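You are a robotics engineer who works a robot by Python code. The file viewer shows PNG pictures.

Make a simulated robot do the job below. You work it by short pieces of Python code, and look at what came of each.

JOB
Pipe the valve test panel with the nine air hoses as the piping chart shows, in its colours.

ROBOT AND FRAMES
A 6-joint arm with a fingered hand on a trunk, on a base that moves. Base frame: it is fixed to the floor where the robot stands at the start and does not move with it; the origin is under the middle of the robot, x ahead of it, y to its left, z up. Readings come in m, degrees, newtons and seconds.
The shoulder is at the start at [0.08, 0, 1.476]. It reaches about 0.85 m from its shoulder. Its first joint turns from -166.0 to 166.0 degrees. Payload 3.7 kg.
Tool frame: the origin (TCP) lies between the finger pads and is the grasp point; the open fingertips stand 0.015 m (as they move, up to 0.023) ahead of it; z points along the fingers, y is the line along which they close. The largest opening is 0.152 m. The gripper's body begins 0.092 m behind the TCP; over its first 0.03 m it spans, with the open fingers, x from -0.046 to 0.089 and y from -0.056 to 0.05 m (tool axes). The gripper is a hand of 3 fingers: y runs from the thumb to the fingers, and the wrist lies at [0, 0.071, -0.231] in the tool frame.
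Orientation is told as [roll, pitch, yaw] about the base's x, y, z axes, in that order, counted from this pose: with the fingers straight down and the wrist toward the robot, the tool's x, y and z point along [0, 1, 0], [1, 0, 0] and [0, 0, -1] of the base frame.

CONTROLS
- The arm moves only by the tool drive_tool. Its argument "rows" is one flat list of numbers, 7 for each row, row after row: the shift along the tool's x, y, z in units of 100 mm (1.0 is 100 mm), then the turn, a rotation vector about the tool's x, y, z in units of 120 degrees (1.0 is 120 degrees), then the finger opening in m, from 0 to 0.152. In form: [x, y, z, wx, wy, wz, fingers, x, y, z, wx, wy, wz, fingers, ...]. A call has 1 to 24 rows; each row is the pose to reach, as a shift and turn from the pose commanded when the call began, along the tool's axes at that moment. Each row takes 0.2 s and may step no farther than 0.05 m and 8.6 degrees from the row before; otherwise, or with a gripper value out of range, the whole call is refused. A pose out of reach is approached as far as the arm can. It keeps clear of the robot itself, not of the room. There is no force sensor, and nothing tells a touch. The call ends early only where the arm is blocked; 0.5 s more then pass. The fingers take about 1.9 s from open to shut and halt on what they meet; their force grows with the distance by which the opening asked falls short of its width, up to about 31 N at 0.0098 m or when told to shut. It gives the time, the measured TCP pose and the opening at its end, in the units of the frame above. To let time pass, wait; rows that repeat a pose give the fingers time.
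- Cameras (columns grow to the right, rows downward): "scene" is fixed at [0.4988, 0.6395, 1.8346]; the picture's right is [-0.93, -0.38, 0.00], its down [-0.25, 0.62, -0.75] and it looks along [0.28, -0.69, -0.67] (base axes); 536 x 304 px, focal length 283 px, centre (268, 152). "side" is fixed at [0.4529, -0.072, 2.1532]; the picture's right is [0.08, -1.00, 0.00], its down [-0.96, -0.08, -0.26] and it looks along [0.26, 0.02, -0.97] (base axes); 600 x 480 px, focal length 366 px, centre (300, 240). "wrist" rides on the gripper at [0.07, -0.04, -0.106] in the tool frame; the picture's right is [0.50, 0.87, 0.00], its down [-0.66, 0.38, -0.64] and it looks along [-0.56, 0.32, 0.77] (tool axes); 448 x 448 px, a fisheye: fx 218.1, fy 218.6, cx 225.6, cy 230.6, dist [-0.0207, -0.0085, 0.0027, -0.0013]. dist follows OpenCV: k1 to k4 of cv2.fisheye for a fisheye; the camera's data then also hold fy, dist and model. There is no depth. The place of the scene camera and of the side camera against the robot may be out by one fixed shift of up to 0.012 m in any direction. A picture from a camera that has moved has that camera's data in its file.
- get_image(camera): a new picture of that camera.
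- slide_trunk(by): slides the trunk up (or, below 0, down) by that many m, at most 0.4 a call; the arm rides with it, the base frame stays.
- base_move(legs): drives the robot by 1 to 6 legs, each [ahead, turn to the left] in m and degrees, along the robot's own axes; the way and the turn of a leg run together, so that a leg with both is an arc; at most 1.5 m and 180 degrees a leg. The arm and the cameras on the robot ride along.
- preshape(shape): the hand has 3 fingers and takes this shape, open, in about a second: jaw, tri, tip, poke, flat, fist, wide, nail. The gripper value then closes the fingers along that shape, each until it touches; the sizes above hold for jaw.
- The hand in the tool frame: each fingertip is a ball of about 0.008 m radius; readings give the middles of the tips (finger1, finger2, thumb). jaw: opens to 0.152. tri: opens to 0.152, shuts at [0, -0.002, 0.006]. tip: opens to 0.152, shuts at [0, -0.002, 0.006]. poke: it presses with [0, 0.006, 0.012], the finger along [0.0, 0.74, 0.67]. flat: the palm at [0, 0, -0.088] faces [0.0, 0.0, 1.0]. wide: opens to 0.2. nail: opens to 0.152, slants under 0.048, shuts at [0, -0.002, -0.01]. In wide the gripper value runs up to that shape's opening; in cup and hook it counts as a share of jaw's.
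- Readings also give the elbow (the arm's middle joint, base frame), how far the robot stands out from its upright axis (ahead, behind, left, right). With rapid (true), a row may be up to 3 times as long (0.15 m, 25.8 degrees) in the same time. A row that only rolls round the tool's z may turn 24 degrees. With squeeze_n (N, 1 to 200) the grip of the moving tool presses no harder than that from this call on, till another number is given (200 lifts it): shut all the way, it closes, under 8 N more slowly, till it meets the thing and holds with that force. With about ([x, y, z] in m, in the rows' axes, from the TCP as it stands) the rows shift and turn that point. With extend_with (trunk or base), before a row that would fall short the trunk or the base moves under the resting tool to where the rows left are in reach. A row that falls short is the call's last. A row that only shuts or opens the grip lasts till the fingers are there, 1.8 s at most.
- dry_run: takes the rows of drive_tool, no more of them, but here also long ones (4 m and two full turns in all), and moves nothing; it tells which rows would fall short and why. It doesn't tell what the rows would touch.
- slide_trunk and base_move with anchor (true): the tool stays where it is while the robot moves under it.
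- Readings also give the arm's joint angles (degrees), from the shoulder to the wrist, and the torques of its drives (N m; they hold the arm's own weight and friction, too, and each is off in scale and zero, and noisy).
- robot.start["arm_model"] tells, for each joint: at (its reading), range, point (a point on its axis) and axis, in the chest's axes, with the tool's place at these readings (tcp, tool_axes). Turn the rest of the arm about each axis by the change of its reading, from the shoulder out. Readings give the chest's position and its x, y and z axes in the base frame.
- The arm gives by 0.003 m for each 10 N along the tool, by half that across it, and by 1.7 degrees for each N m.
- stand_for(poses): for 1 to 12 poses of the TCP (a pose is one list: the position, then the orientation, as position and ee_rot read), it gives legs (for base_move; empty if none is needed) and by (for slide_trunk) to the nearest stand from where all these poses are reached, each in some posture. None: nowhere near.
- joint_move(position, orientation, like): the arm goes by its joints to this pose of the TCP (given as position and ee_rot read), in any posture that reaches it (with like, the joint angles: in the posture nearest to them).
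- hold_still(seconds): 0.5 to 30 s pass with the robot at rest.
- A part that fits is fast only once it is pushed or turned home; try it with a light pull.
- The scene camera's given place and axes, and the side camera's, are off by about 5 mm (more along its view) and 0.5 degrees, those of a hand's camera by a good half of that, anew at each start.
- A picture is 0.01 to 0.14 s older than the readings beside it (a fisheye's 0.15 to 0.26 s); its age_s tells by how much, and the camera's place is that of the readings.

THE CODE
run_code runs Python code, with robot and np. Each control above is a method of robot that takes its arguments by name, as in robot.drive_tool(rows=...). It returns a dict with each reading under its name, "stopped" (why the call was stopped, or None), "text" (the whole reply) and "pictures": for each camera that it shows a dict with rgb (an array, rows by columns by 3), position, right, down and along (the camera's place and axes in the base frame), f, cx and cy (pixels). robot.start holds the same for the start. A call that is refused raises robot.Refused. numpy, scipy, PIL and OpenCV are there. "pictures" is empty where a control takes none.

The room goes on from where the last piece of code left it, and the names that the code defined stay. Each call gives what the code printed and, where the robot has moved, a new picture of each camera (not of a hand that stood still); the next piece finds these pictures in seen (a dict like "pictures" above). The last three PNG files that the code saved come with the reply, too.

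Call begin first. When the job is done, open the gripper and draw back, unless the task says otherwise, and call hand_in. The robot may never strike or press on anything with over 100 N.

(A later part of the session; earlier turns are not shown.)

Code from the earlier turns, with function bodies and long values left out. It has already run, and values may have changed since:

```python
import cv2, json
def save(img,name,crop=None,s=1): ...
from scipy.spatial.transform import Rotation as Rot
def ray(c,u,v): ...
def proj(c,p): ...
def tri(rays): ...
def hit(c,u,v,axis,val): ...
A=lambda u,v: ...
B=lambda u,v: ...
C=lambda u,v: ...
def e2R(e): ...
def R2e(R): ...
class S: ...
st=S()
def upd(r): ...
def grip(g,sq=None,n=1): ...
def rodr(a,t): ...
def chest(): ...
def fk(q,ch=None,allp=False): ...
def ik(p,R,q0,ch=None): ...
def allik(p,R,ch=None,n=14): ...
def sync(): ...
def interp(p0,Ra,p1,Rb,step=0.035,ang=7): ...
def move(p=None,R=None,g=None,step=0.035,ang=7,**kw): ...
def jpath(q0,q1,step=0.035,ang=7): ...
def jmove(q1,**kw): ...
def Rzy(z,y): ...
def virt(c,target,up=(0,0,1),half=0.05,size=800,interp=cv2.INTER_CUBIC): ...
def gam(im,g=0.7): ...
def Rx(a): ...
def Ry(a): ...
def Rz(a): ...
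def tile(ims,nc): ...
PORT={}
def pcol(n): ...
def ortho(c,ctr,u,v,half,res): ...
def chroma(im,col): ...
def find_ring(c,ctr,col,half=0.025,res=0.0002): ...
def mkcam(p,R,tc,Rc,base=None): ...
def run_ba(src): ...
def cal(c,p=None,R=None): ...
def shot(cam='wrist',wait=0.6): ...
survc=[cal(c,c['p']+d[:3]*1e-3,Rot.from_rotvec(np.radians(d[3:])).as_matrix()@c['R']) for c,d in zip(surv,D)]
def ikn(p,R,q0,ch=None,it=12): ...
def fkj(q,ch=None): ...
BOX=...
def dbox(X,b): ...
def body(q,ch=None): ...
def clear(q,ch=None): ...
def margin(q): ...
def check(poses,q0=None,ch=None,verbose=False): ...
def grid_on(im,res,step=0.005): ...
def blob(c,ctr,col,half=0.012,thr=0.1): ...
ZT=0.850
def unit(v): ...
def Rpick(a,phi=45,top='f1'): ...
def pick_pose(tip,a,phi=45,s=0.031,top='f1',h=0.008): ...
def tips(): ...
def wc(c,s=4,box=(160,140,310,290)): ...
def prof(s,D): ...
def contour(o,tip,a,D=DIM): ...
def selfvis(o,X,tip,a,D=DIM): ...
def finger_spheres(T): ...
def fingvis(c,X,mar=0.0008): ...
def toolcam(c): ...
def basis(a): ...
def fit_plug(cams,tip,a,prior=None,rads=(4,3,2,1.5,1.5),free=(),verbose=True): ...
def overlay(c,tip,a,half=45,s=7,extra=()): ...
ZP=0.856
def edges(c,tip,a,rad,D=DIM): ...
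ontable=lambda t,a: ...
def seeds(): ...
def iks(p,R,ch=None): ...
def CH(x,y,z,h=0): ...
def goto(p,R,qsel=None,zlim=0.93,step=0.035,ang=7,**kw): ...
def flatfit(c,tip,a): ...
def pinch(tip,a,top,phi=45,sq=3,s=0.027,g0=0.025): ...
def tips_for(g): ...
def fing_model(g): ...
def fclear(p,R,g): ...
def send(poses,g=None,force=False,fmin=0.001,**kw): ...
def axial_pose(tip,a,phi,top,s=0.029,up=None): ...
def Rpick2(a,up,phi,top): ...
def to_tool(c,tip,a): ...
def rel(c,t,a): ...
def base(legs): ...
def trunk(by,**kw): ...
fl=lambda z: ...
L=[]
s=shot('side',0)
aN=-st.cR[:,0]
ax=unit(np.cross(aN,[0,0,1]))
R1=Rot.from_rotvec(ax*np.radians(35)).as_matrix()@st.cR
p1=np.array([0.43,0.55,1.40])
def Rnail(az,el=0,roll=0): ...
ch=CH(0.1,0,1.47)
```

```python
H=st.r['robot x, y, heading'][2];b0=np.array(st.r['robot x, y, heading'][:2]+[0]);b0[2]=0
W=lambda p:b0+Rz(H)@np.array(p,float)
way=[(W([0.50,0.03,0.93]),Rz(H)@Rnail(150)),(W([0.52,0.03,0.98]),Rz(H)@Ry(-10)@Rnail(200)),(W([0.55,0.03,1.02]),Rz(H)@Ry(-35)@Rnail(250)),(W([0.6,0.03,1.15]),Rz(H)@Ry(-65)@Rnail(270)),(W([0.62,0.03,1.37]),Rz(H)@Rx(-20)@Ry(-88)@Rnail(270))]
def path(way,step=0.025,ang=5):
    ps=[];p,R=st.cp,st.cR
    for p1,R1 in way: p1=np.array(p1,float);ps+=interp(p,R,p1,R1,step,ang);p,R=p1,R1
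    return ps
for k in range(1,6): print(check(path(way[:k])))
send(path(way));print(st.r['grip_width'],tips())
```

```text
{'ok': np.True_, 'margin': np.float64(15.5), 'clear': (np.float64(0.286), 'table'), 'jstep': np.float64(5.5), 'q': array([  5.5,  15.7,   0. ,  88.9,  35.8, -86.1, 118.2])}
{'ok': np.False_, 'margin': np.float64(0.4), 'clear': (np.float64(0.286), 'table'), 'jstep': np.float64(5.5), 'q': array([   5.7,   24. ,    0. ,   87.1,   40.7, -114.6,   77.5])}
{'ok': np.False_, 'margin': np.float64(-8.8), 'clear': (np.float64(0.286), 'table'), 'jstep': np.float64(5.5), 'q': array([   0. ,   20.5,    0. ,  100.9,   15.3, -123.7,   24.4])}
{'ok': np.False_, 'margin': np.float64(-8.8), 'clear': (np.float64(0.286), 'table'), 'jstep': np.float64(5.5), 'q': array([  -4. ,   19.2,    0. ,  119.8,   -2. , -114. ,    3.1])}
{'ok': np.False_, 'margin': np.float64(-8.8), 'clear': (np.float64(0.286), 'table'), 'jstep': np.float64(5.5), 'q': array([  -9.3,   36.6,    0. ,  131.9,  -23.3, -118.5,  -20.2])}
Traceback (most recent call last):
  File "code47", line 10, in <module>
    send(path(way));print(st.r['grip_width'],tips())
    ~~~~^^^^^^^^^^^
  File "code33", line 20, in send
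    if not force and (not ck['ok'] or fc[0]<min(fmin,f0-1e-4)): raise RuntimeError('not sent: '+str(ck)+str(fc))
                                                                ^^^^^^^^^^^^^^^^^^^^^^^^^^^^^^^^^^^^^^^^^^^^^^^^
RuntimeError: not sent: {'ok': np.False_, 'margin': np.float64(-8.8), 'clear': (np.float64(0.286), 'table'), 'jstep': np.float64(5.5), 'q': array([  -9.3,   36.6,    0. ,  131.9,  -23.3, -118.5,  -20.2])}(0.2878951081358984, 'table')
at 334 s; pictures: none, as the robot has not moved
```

```python
Q=[np.array(x,float) for x in ([3,18,0,85,35,-85,115],[3,22,0,85,25,-102,60],[0,22,0,95,0,-102,0],[-5,45,0,105,-15,-100,-10])]
q=st.q
for q1 in Q:
    for w in (.33,.66,1):
        p,R=fk(q+(q1-q)*w);print(p.round(2),'exit',(Rz(-H)@R[:,0]).round(2),'z',(Rz(-H)@R[:,2]).round(2))
    q=q1
```

```text
[0.45 0.52 0.9 ] exit [ 0.49 -0.87  0.  ] z [-0.04 -0.03 -1.  ]
[0.44 0.53 0.91] exit [ 0.72 -0.69  0.01] z [-0.03 -0.05 -1.  ]
[0.44 0.54 0.93] exit [ 0.9  -0.44  0.03] z [ 0.02 -0.03 -1.  ]
[0.47 0.54 0.93] exit [ 0.97 -0.14  0.18] z [ 0.15 -0.15 -0.98]
[0.49 0.54 0.95] exit [0.95 0.18 0.26] z [ 0.3  -0.2  -0.93]
[0.5  0.55 0.96] exit [0.82 0.49 0.29] z [ 0.43 -0.18 -0.89]
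[0.53 0.57 0.99] exit [0.58 0.75 0.3 ] z [ 0.62 -0.17 -0.77]
[0.55 0.58 1.02] exit [0.3  0.93 0.2 ] z [ 0.75 -0.1  -0.65]
[0.55 0.6  1.04] exit [-0.  1. -0.] z [ 0.82  0.   -0.57]
[0.59 0.63 1.15] exit [-0.03  1.   -0.09] z [ 0.92 -0.01 -0.4 ]
[0.61 0.66 1.25] exit [-0.02  0.98 -0.18] z [ 0.98 -0.02 -0.21]
[0.61 0.67 1.37] exit [ 0.02  0.97 -0.26] z [ 1.   -0.03 -0.01]
at 334 s; pictures: none, as the robot has not moved
```

```python
def jmove(Q,step=0.02,ang=4,**kw):
    Q=np.atleast_2d(np.array(Q,float));L=[];q=st.q
    for q1 in Q: L+=jpath(q,q1,step,ang)[1:];q=q1
    p0,R0_=fk(st.q);dp=st.cp-p0;dR=st.cR@R0_.T
    return send([(p+dp,dR@R) for p,R in L],**kw)
jmove(Q[:3]+[np.array([-5,42,0,115,-15,-105,-10.])]);print(st.r['grip_width'],tips())
base([[0,54],[-0.168,0],[0,-96]]);print(st.r['grip_width'],tips())
```

```text
t 354.1 p [0.5897 0.6434 1.3823] dp(mm) [-2.   0.1  0.3] da [-0.1 -0.3  0.1] q [  -5.2   41.8    0.   115.1  -15.1 -104.8  -10.1] w 0.0151
0.0151 [[12.7, 6.8, -11.3], [-12.9, 6.5, -11.6], [0.3, -16.6, -11.1]]
base [0.0948, 0.0014, 0.1] p [0.7936 0.0147 1.3831] [0.698, 0.268, 0.304, 0.304]
0.0153 [[12.7, 6.8, -11.3], [-10.4, 5.8, -11.5], [-0.3, -16.2, -11.1]]
at 363 s; pictures: scene, wrist, side
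```

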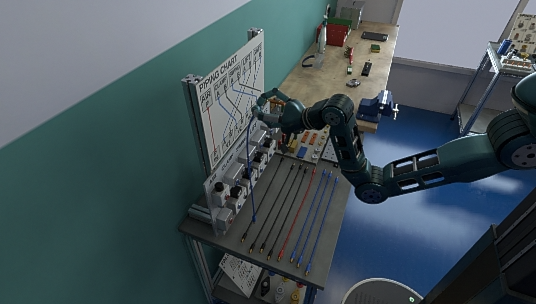

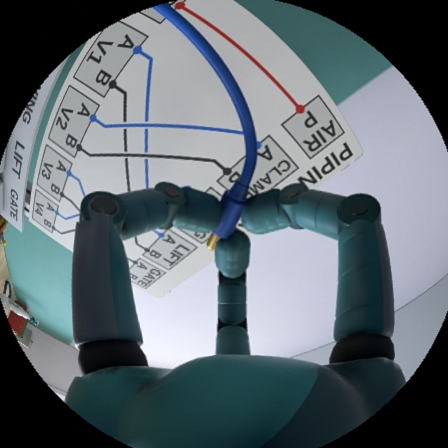

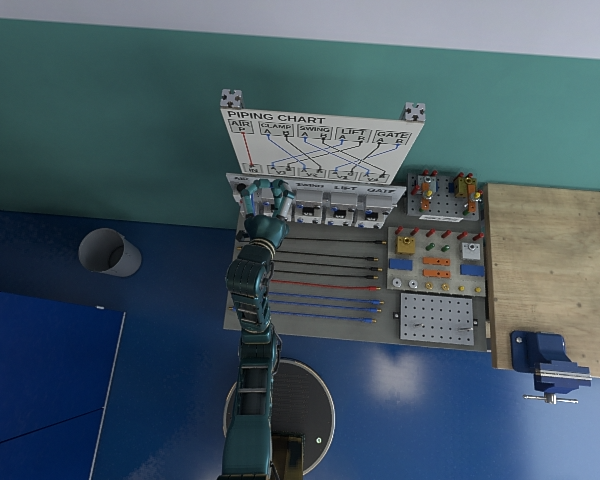

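```python
LP=[[0.515,0.06,1.35],[0.515,0.03,1.25],[0.515,-0.08,1.13],[0.515,-0.2,1.0],[0.515,-0.28,0.91],[0.515,-0.315,0.875]]
for ch in (CH(-0.1,0,1.40),CH(-0.05,0,1.45),CH(-0.05,-0.05,1.38),CH(0.0,0,1.45)):
    print(ch[0])
    for p in LP:
        o=[]
        for pit in (20,35,50,65,80,95,110):
            R=Ry(-pit)@Rnail(270);q,e=ikn(np.array(p),R,np.array([0,20,0,90,0,-80,0.]),ch,30)
            if e<1e-3 and margin(q)>3 and clear(q,ch)[0]>0.005: o.append(pit)
        print('  ',p,o)
```

```text
[-0.1  0.   1.4]
   [0.515, 0.06, 1.35] [110]
   [0.515, 0.03, 1.25] [95, 110]
   [0.515, -0.08, 1.13] [80, 95, 110]
   [0.515, -0.2, 1.0] [50, 65, 80, 95, 110]
   [0.515, -0.28, 0.91] [35, 50, 65, 80, 95]
   [0.515, -0.315, 0.875] [50, 65]
[-0.05  0.    1.45]
   [0.515, 0.06, 1.35] [110]
   [0.515, 0.03, 1.25] [95, 110]
   [0.515, -0.08, 1.13] [80, 95, 110]
   [0.515, -0.2, 1.0] [50, 65, 80, 95, 110]
   [0.515, -0.28, 0.91] [35, 50, 65, 80]
   [0.515, -0.315, 0.875] [50, 65]
[-0.05 -0.05  1.38]
   [0.515, 0.06, 1.35] [110]
   [0.515, 0.03, 1.25] [95, 110]
   [0.515, -0.08, 1.13] [80, 95, 110]
   [0.515, -0.2, 1.0] [65, 80, 95, 110]
   [0.515, -0.28, 0.91] [35, 50, 65, 80, 95, 110]
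   [0.515, -0.315, 0.875] [20, 35, 50, 65, 80, 95]
[0.   0.   1.45]
   [0.515, 0.06, 1.35] []
   [0.515, 0.03, 1.25] [110]
   [0.515, -0.08, 1.13] [80, 95, 110]
   [0.515, -0.2, 1.0] [50, 65, 80, 95, 110]
   [0.515, -0.28, 0.91] [20, 35, 50, 65, 80, 95]
   [0.515, -0.315, 0.875] [35, 50, 65, 80]
at 363 s; pictures: none, as the robot has not moved
```

```python
base([[-0.15,0]])
RL=lambda pit,el=0:Rx(-el)@Ry(-pit)@Rnail(270)
send(path([([0.535,0.05,1.37],RL(112,15))],0.012,3));upd(robot.hold_still(seconds=12))
s=shot('side',0);s2=shot('scene',0)
save(gam(s['rgb']),'a.png',(190,240,400,380),4);save(gam(s2['rgb']),'b.png',(230,90,400,300),4)
```

```text
base [-0.0498, -0.0027, 0.4] p [0.6451 0.0153 1.3831] [0.699, 0.268, 0.304, 0.304]
t 371.7 p [0.5367 0.0509 1.3701] dp(mm) [1.7 0.9 0.1] da [-0.1 -0.1 -0.1] q [ -9.2  15.8   0.  138.2 -14.1 -82.   -9.3] w 0.0144
at 384 s; pictures: scene, wrist, side, a.png, b.png
```

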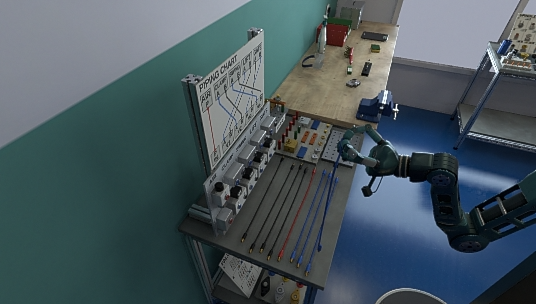

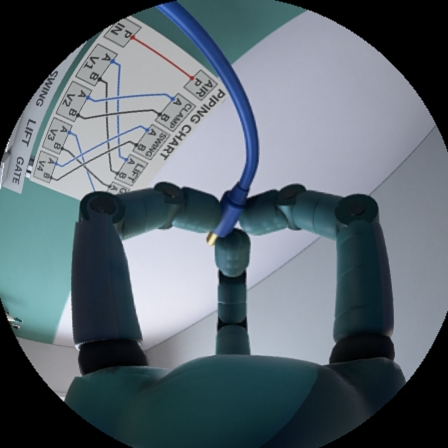

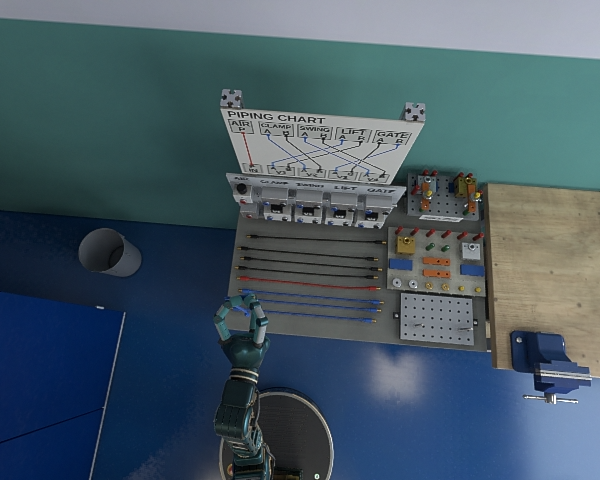

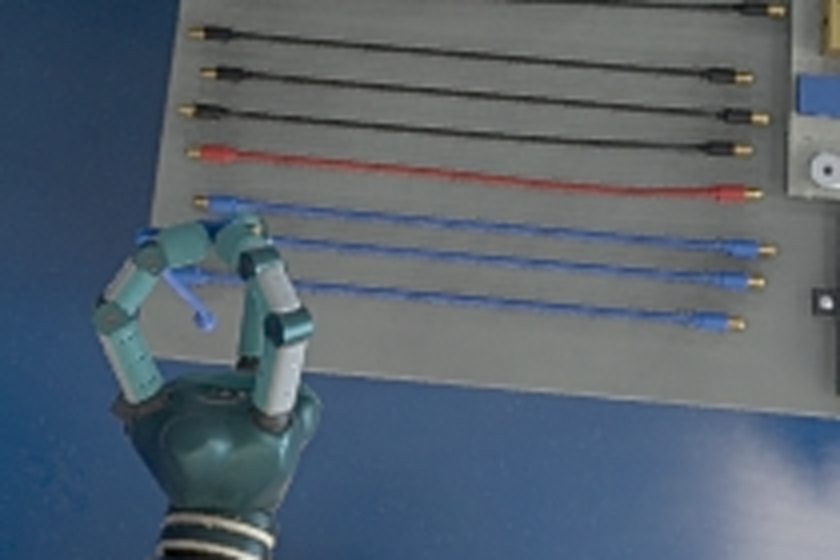

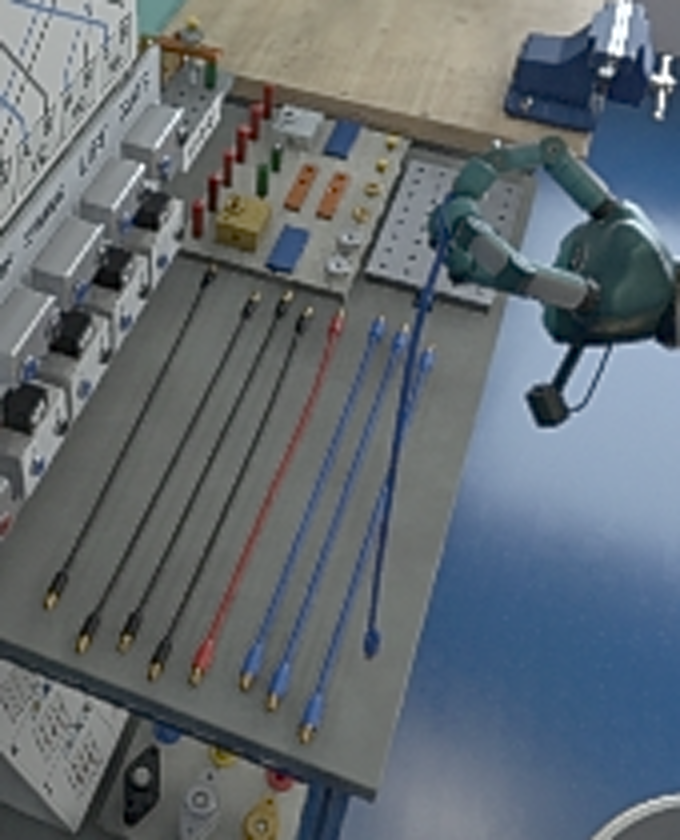

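```python
send(path([([0.528,0.03,1.315],RL(108,15)),([0.525,-0.06,1.27],RL(102,20)),([0.522,-0.15,1.20],RL(92,20)),([0.52,-0.24,1.09],RL(72,15)),([0.52,-0.30,0.98],RL(52,10)),([0.517,-0.315,0.93],RL(46,5))],0.015,3));print(tips())
```

```text
t 397.1 p [ 0.5194 -0.3159  0.9295] dp(mm) [ 2.4 -0.9 -0.5] da [ 0.  -0.2  0.3] q [ 39.   33.3   0.   55.   -0.1 -80.3 -39. ] w 0.0148
[[11.1, 6.6, -10.7], [-10.0, 6.1, -10.8], [-0.1, -18.2, -11.1]]
at 397 s; pictures: scene, wrist, side
```

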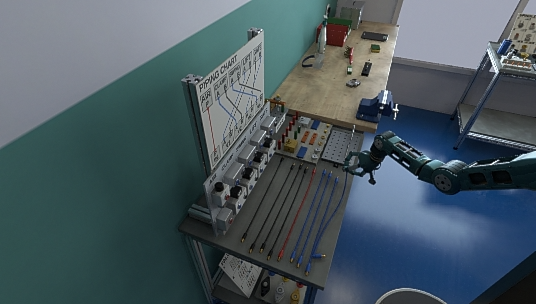

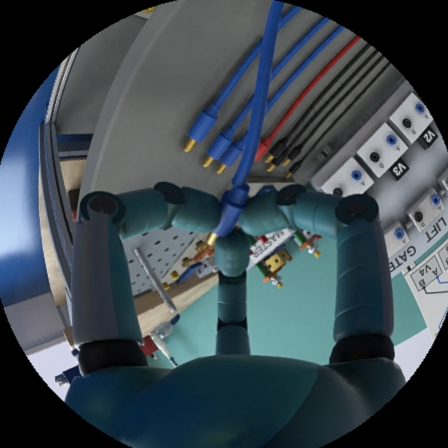

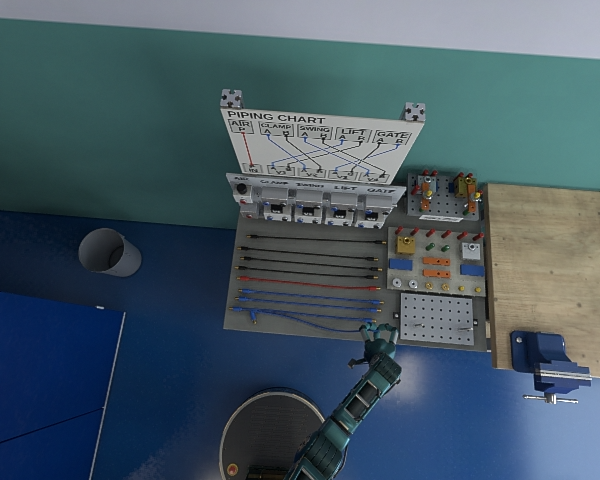

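```python
save(gam(seen['side']['rgb']),'a.png',(215,280,405,350),8);save(gam(seen['scene']['rgb']),'b.png',(280,160,380,290),6)
```

```text
at 397 s; pictures: a.png, b.png
```

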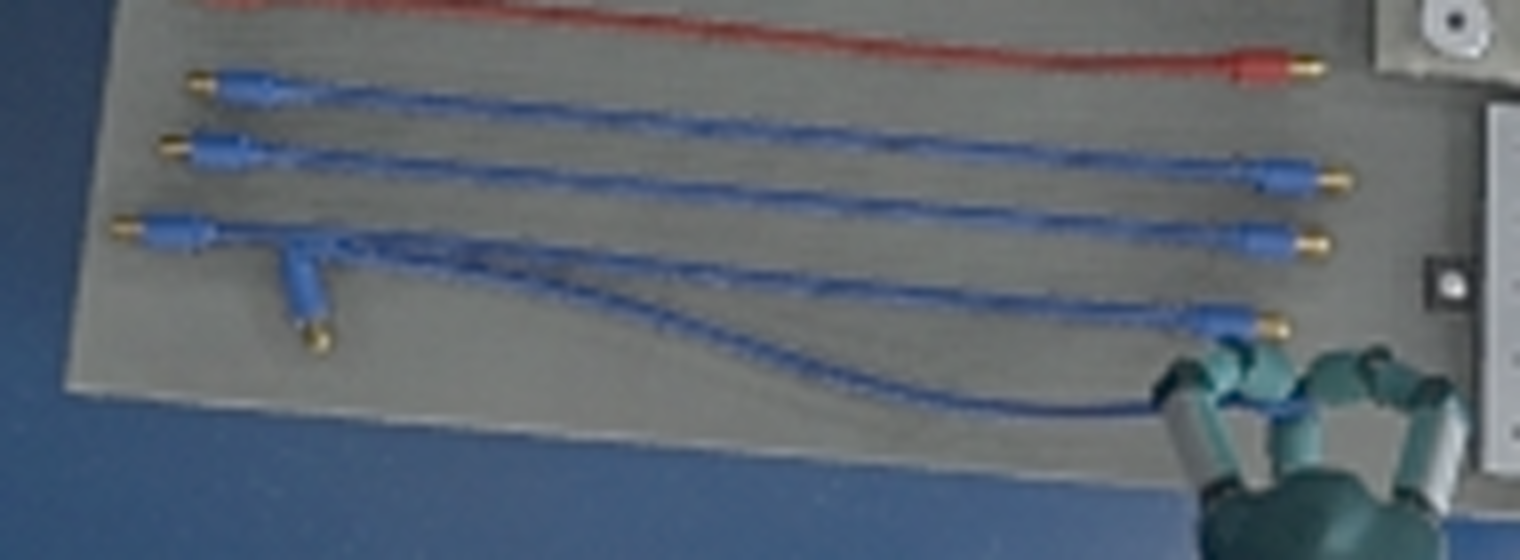

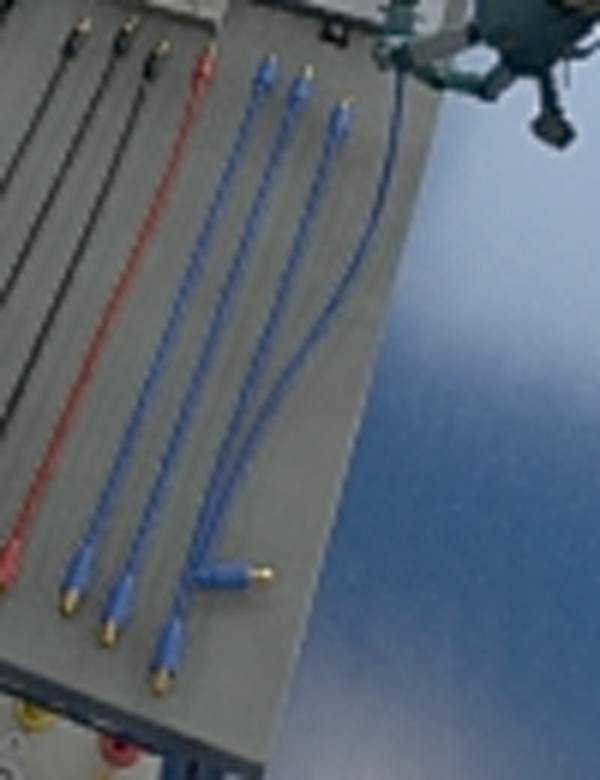

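```python
send(path([([0.515,-0.33,1.00],RL(55,10)),([0.512,-0.335,1.10],RL(70,20))],0.015,3))
s=shot('side');s2=shot('scene',0)
save(gam(s['rgb']),'a.png',(215,280,405,350),8);save(gam(s2['rgb']),'b.png',(280,160,380,290),6)
```

```text
t 399.9 p [ 0.5145 -0.335   1.101 ] dp(mm) [2.5 0.  1. ] da [0.  0.  0.2] q [ 44.6  22.3   0.   95.4   7.9 -83.1 -48.2] w 0.0148
at 401 s; pictures: scene, wrist, side, a.png, b.png
```

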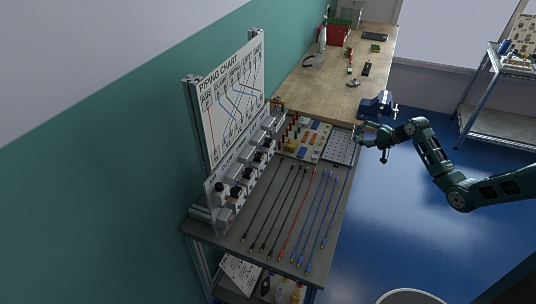

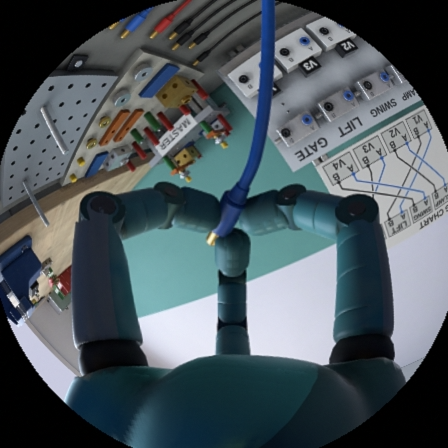

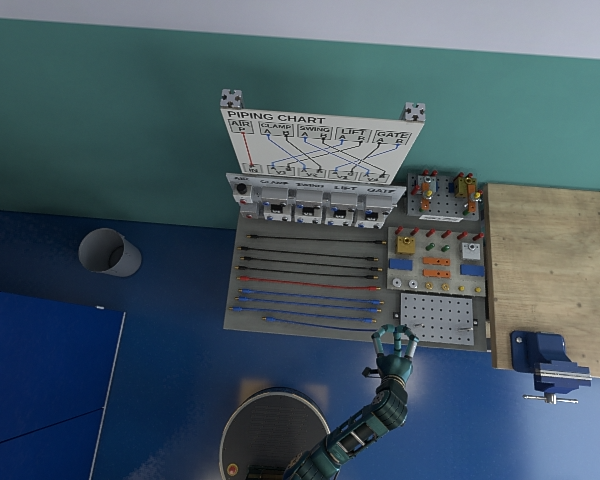

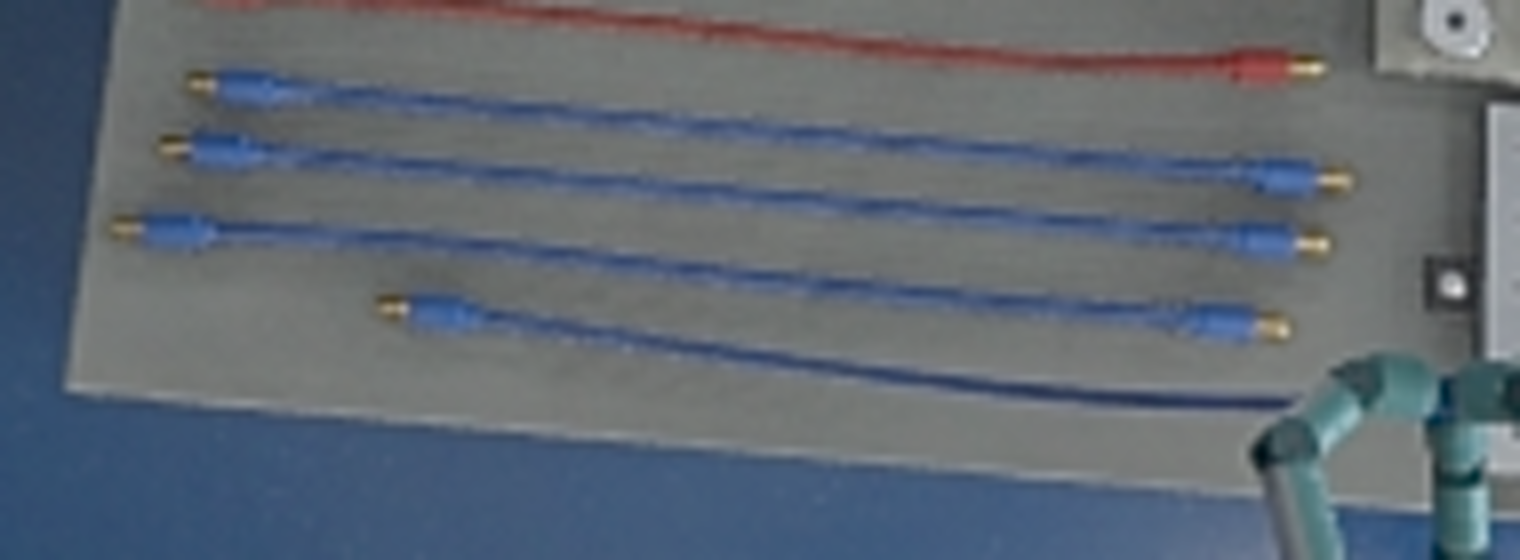

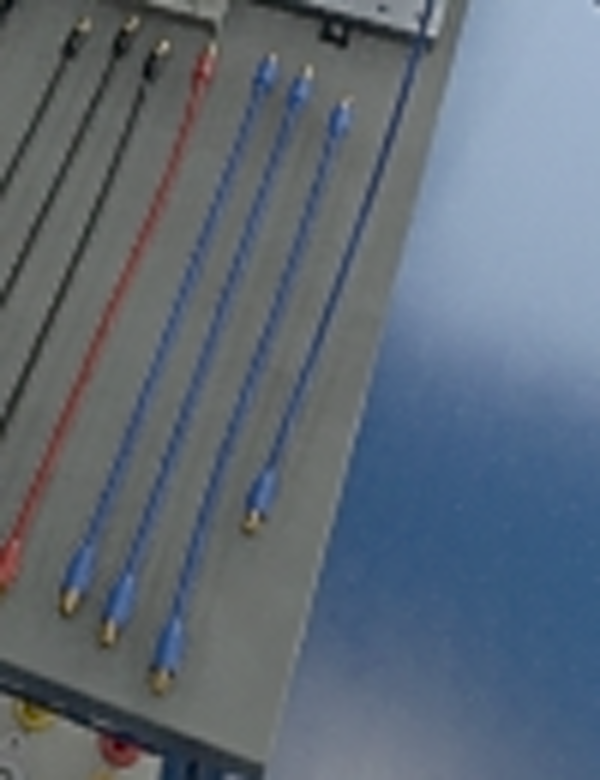

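```python
send(path([([0.514,-0.345,1.00],RL(58,10)),([0.514,-0.345,0.93],RL(50,5))],0.012,3))
upd(robot.base_move(legs=[[0.15,0]],anchor=True));sync();print(st.r['robot x, y, heading'],st.p,st.q)
for pit in (10,15,20,25,30): print(pit,check(path([([0.515,-0.345,0.865],RL(pit,0))])))
```

```text
t 404.1 p [ 0.5156 -0.3468  0.9292] dp(mm) [ 1.6 -1.8 -0.8] da [-0.1  0.1  0.2] q [ 43.   35.7   0.   48.7   3.1 -73.8 -43.9] w 0.015
[0.0964, 0.0003, 0.6] [ 0.5163 -0.347   0.9287] [ 58.2  15.4   0.   82.8   5.6 -88.7 -58.1]
10 {'ok': False, 'margin': np.float64(5.5), 'clear': (np.float64(0.034), 'pin'), 'jstep': np.float64(31.9), 'q': array([ 43.8,  52.4,   0. ,   7.5, -20.1, -83.1, -36.7])}
15 {'ok': np.True_, 'margin': np.float64(18.0), 'clear': (np.float64(0.033), 'pin'), 'jstep': np.float64(12.6), 'q': array([ 45.5,  39.4,   0. ,  36. , -17.4, -93.4, -43.3])}
20 {'ok': np.True_, 'margin': np.float64(19.7), 'clear': (np.float64(0.034), 'pin'), 'jstep': np.float64(9.5), 'q': array([ 47.3,  34.4,   0. ,  45.6, -14.5, -93.8, -46. ])}
25 {'ok': np.True_, 'margin': np.float64(21.6), 'clear': (np.float64(0.037), 'pin'), 'jstep': np.float64(8.0), 'q': array([ 49.2,  30.6,   0. ,  52. , -11.2, -92.6, -48.3])}
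30 {'ok': np.True_, 'margin': np.float64(23.8), 'clear': (np.float64(0.04), 'pin'), 'jstep': np.float64(7.3), 'q': array([ 51.2,  27.6,   0. ,  56.6,  -7.7, -90.5, -50.4])}
at 408 s; pictures: scene, wrist, side
```

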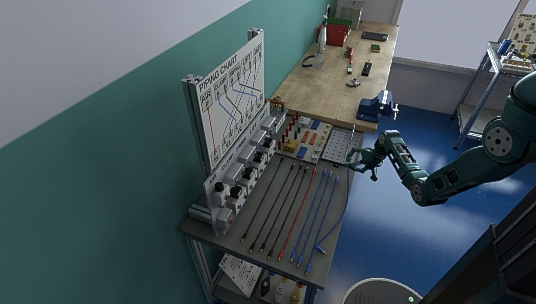

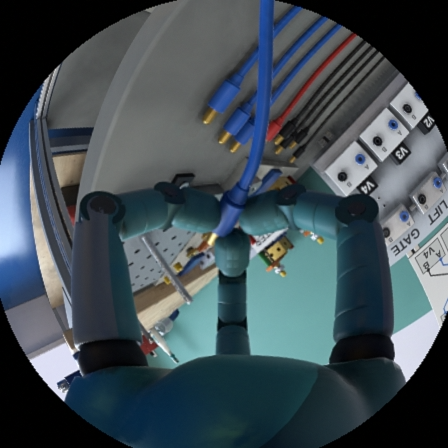

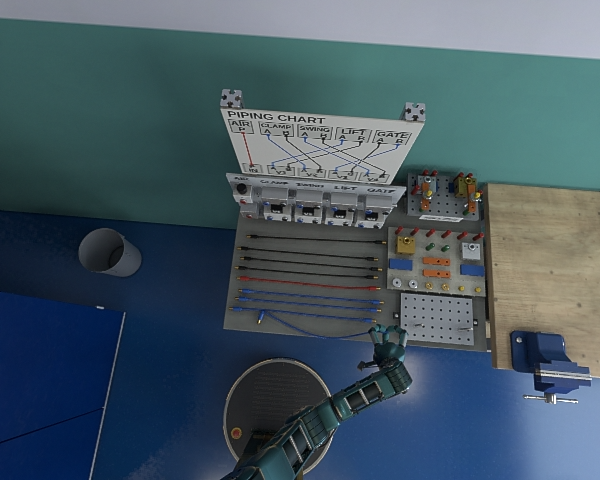

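```python
send(path([([0.52,-0.345,1.03],RL(55,10)),([0.525,-0.348,1.03],Rz(-25)@RL(50,10)),([0.52,-0.35,0.93],Rz(-25)@RL(32,0)),([0.515,-0.352,0.885],Rz(-25)@RL(17,0))],0.012,3))
s=shot('side')
save(gam(s['rgb']),'a.png',(215,280,405,350),8)
```

```text
t 416.0 p [ 0.5141 -0.3518  0.8856] dp(mm) [-0.9  0.2  0.6] da [-0.3 -0.2  0. ] q [  46.7   36.4    0.    46.5   -8.5 -104.1  -22. ] w 0.0144
at 417 s; pictures: scene, wrist, side, a.png
```

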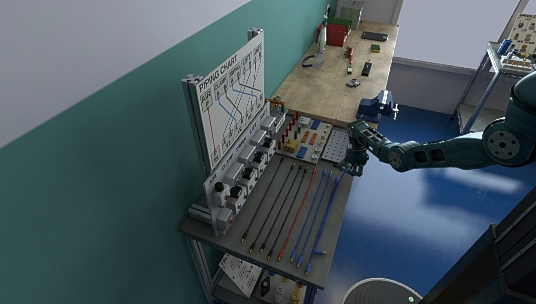

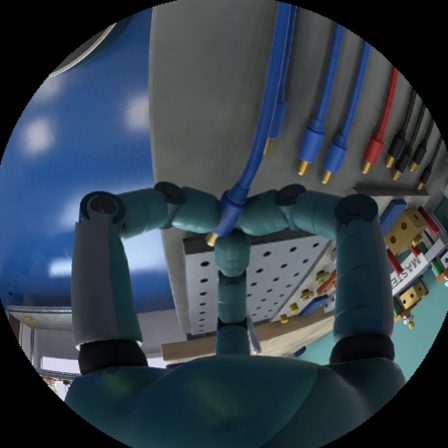

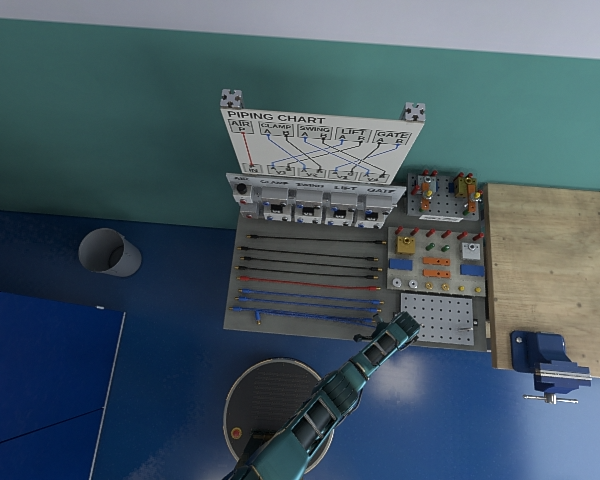

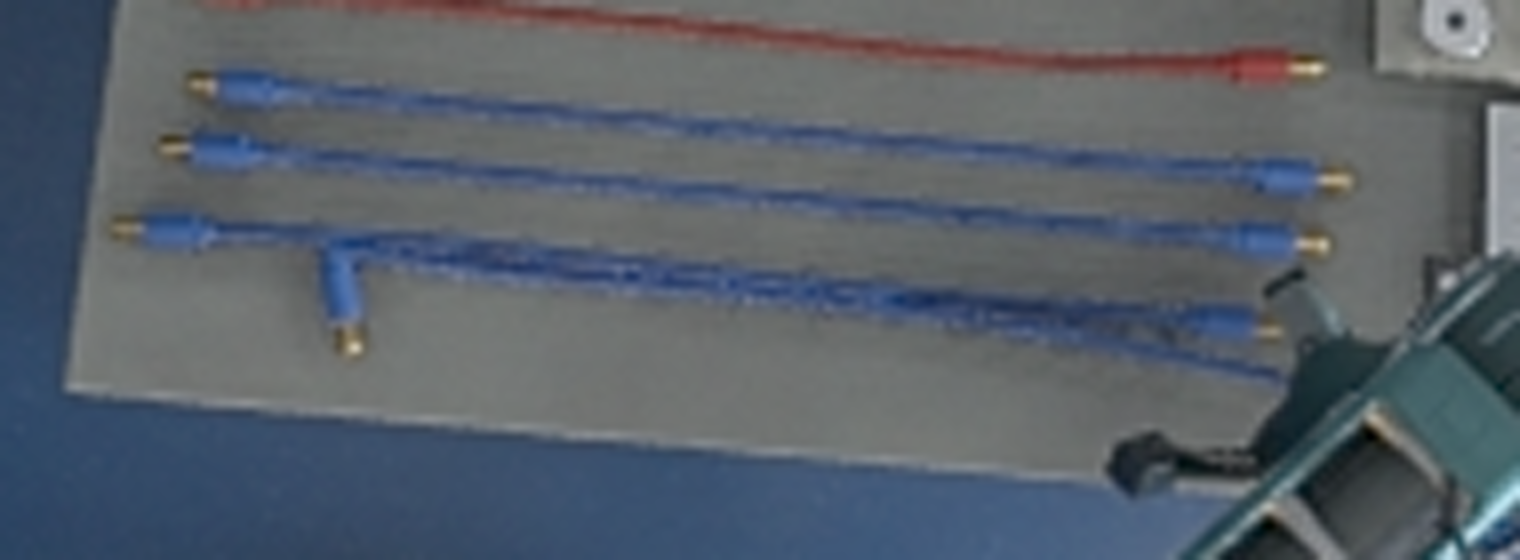

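```python
move([0.514,-0.352,ZT+0.007],step=0.006,force=True);print(st.r['joint torques'])
grip(0.03,n=4)
move(st.cp+[0,0,0.05],step=0.015,force=True)
c=shot();s=shot('side',0)
save(gam(s['rgb']),'a.png',(215,280,405,350),8)
```

```text
t 418.1 p [ 0.5131 -0.3511  0.8578] dp(mm) [-0.9  0.9  0.8] da [-0.3 -0.2  0. ] q [ 46.8  39.2   0.   34.7  -8.2 -95.1 -20.7] w 0.0144
[2.83, 12.09, 1.48, 7.38, 0.07, -0.09, 0.12]
t 421.2 p [ 0.514  -0.3503  0.9079] dp(mm) [0.  1.7 0.9] da [-0.3 -0.2  0. ] q [  46.7   34.9    0.    54.3   -8.8 -110.3  -22.9] w 0.0283
at 422 s; pictures: scene, wrist, side, a.png
```

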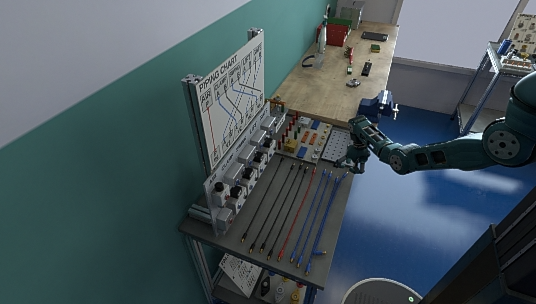

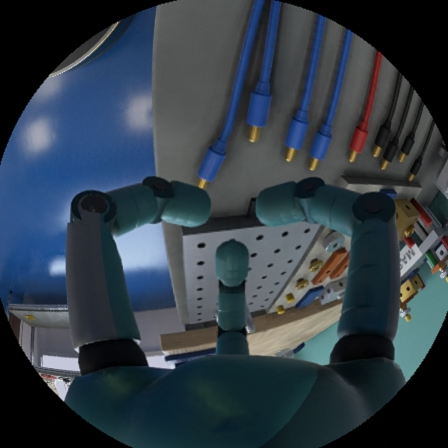

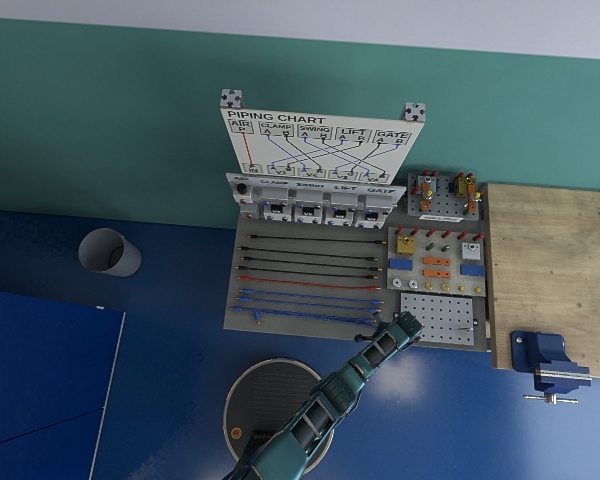

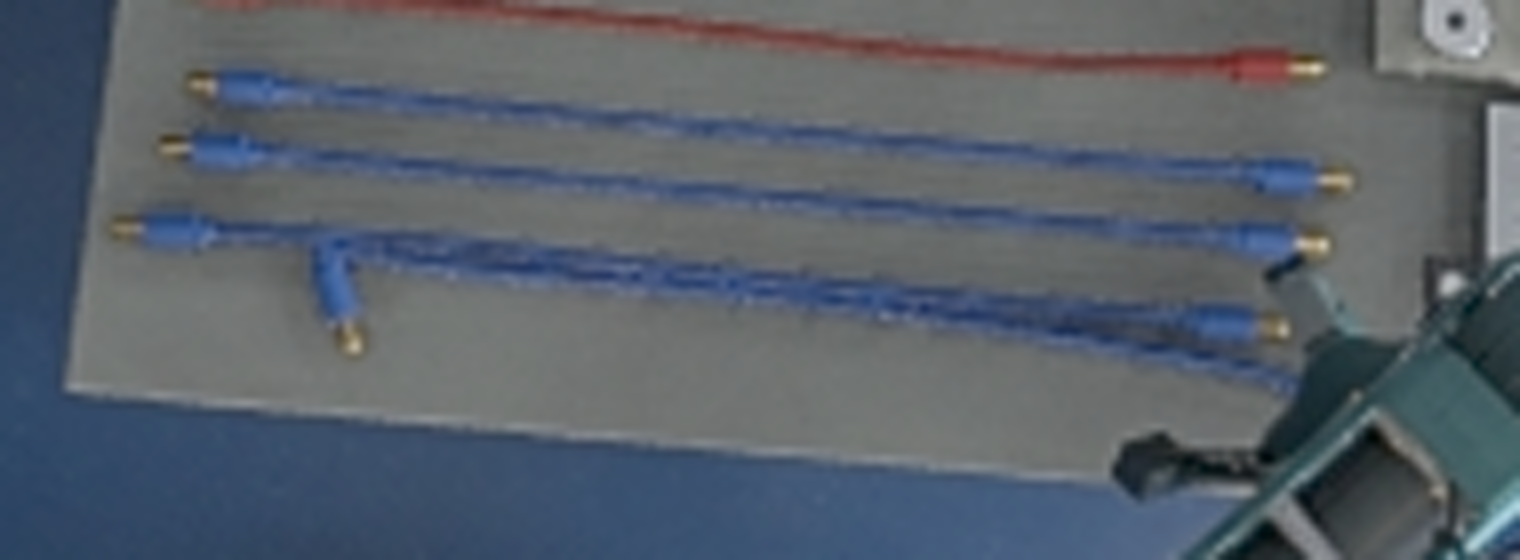

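```python
def ortho2(c,ctr,u,v,hw,hh,res):
    nu,nv=int(round(2*hw/res)),int(round(2*hh/res));U,V=np.meshgrid((np.arange(nu)-(nu-1)/2)*res,(np.arange(nv)-(nv-1)/2)*res)
    X=np.array(ctr)+U.ravel()[:,None]*np.array(u)+V.ravel()[:,None]*np.array(v);m=proj(c,X).astype(np.float32).reshape(nv,nu,2)
    return cv2.remap(c['rgb'],m[...,0],m[...,1],cv2.INTER_CUBIC)
def pan(c,x,y0=-0.085,z0=1.02,hw=0.27,hh=0.15,res=0.0004):
    im=gam(ortho2(c,[x,y0,z0],[0,-1,0],[0,0,-1],hw,hh,res))
    for y in np.arange(-0.35,0.2,0.05):
        u=int((y0-y+hw)/res);cv2.line(im,(u,0),(u,10),(0,255,0));cv2.putText(im,f'{y:.2f}',(u-15,24),0,0.45,(0,255,0))
    for z in np.arange(0.88,1.18,0.02):
        v=int((z0-z+hh)/res);cv2.line(im,(0,v),(10,v),(0,255,0));cv2.putText(im,f'{z:.2f}',(12,v+4),0,0.45,(0,255,0))
    return im
a_,b_=survc[1],survc[5]
save(np.vstack([pan(a_,0.8576),pan(b_,0.8576)]),'a.png')
```

```text
at 422 s; pictures: a.png
```

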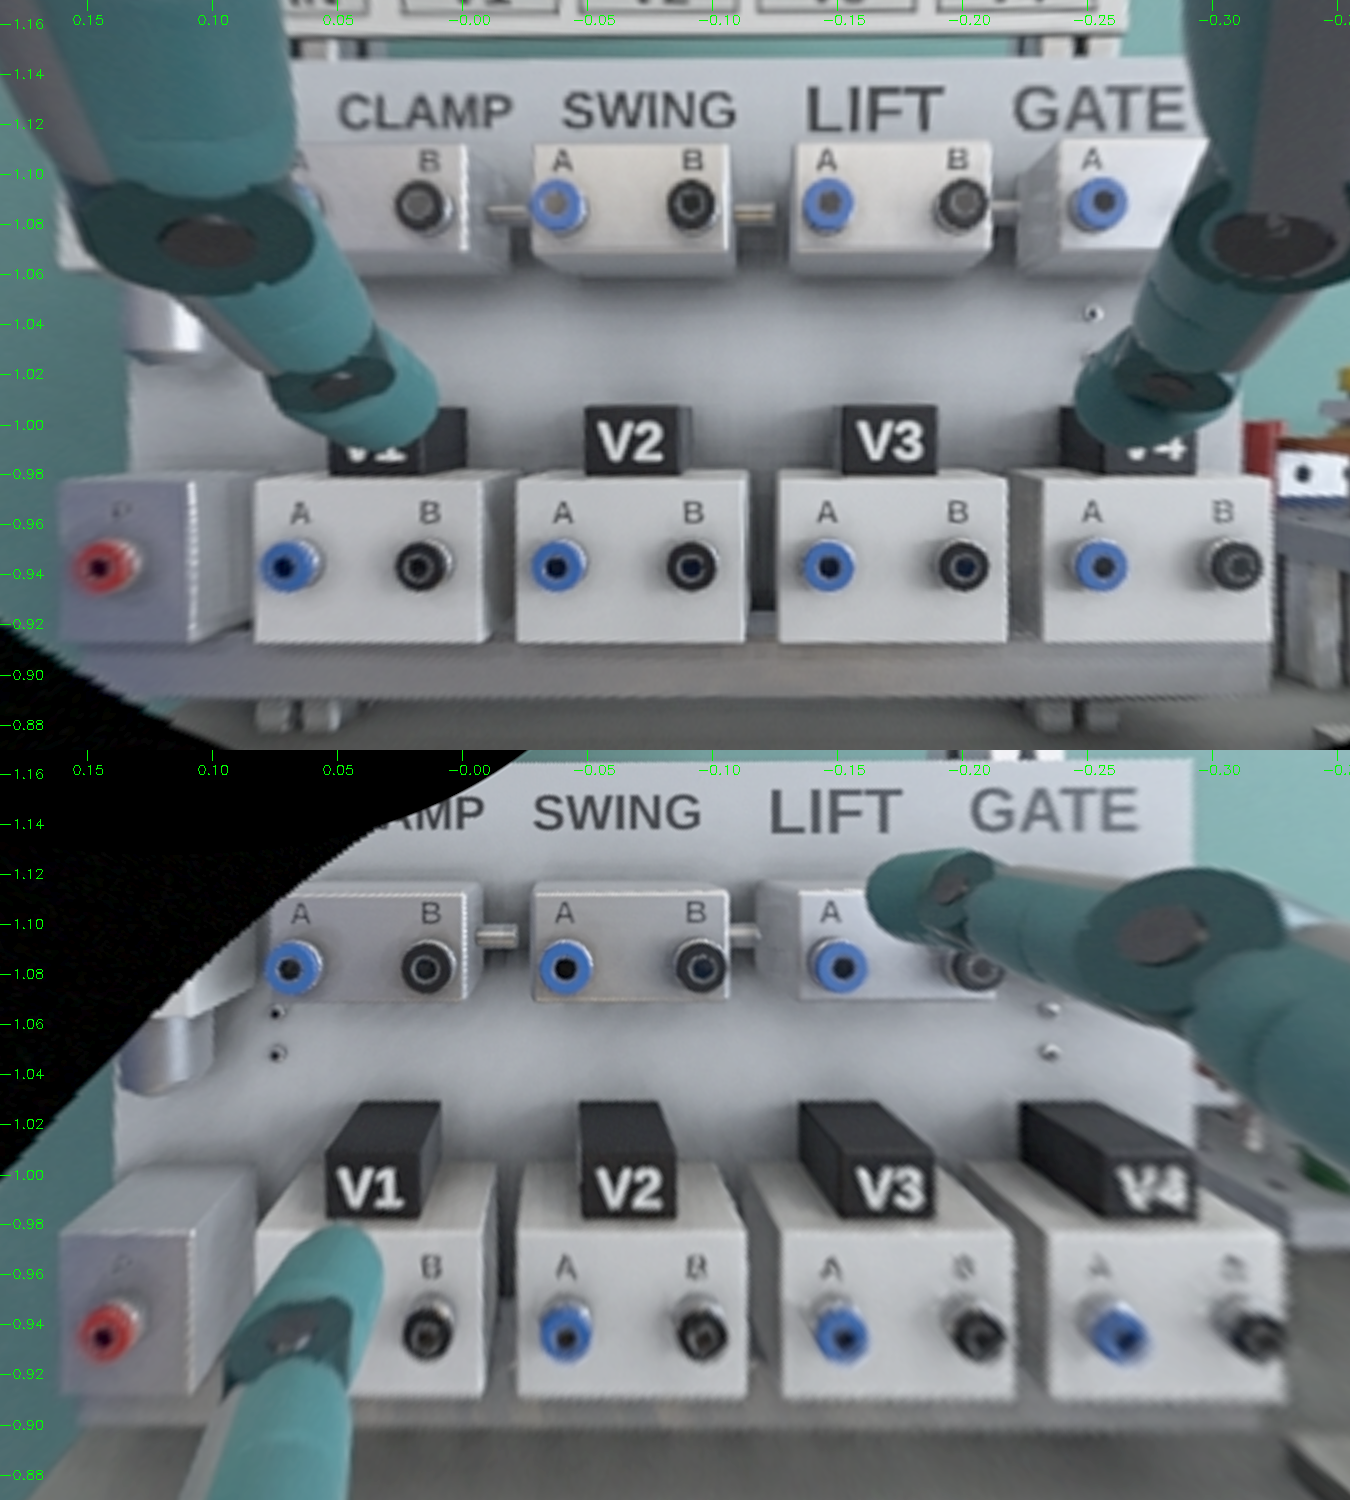

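```python
BOX.pop('panel')
BOX['plate0']=([0.893,-0.34,ZT],[1.0,0.18,1.175]);BOX['low']=([0.8576,-0.326,0.885],[0.9,0.163,0.98]);BOX['sol']=([0.862,-0.30,0.98],[0.9,0.06,1.007])
BOX['up']=([0.8576,-0.33,1.068],[0.9,0.08,1.114]);BOX['air']=([0.8576,0.108,1.02],[0.9,0.163,1.15])
for n,p in PORT.items(): BOX['c'+n]=(p+[0,-0.009,-0.009],p+[0.01,0.009,0.009])
def ev(p,R,g=0.026,ch=None):
    return [(s.round(0).astype(int).tolist(),float(round(clear(s,ch)[0],3)),clear(s,ch)[1]) for s in iks(p,R,ch)]
for ch in (CH(0.1,0,1.33),CH(0.16,-0.12,1.30)):
  print(ch[0])
  for top in ('f1','th'):
    for az in (-90,-75,-60,-45):
        a=np.array([np.cos(np.radians(az)),np.sin(np.radians(az)),0]);p,R=pick_pose(np.array([0.818,-0.315,ZP])+a*0.028,a,50,0.028,top,0.01)
        print(top,az,ev(p,R,ch=ch))
```

```text
[0.1  0.   1.33]
f1 -90 []
f1 -75 []
f1 -60 []
f1 -45 []
th -90 []
th -75 []
th -60 []
th -45 []
[ 0.16 -0.12  1.3 ]
f1 -90 [([5, 42, 0, 50, -24, -56, 137], -0.025, 'low')]
f1 -75 [([7, 34, 0, 66, -9, -58, 114], -0.025, 'low')]
f1 -60 [([12, 29, 0, 75, 6, -61, 92], -0.015, 'low')]
f1 -45 [([17, 27, 0, 79, 20, -67, 71], 0.008, 'low')]
th -90 []
th -75 []
th -60 [([0, 32, 0, 51, -94, -60, -82], 0.019, 'cV4A')]
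th -45 [([5, 22, 0, 68, -90, -40, -91], 0.037, 'cV4A'), ([5, 22, 0, 68, 90, 40, 89], 0.037, 'cV4A')]
at 422 s; pictures: none, as the robot has not moved
```

```python
move([0.52,-0.30,0.97],RL(40,0))
upd(robot.preshape(shape='tri'));grip(0.05)
goto([0.58,-0.27,0.98],Rpick([0,-1,0],45))
trunk(-0.03);base([[0.06,0]])
upd(robot.slide_trunk(by=-0.08,anchor=True));sync();print(st.r['chest position'])
Rp=Rpick([0,-1,0],55)
move([0.689,-0.292,0.895],Rp);c=shot()
tip,a=flatfit(c,[0.688,-0.328,ZP],[0,-1,0]);save(overlay(c,tip,a),'a.png')
```

```text
t 423.2 p [ 0.5187 -0.2988  0.9727] dp(mm) [-1.3  1.2  2.7] da [-0.4  0.2 -0. ] q [  50.7   16.6    0.    94.7   -0.4 -111.   -50.5] w 0.0286
t 432.7 p [ 0.5792 -0.2691  0.9801] dp(mm) [-0.8  0.9  0.1] da [0.1 0.2 0.3] q [ 21.8  11.9   0.   96.1  -5.3 -68.8 114.7] w 0.0491
trunk [0.0974, 0.0005, 1.4213] p [ 0.5784 -0.2692  0.9492]
base [0.1577, -0.0001, 0.9] p [ 0.6426 -0.2691  0.9491] [0.58, 0.268, 0.304, 0.313]
[0.1585, 0.0003, 1.3432]
t 438.0 p [ 0.6903 -0.2914  0.8963] dp(mm) [1.3 0.6 1.3] da [-0.1  0.  -0.3] q [ 18.1  19.5   0.   83.5 -17.2 -60.7 118.3] w 0.0491
fit tip [ 0.691  -0.3281  0.856 ] a [ 0.0041 -1.     -0.0002] n 90 rms 0.47 {}
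at 439 s; pictures: scene, wrist, side, a.png
```

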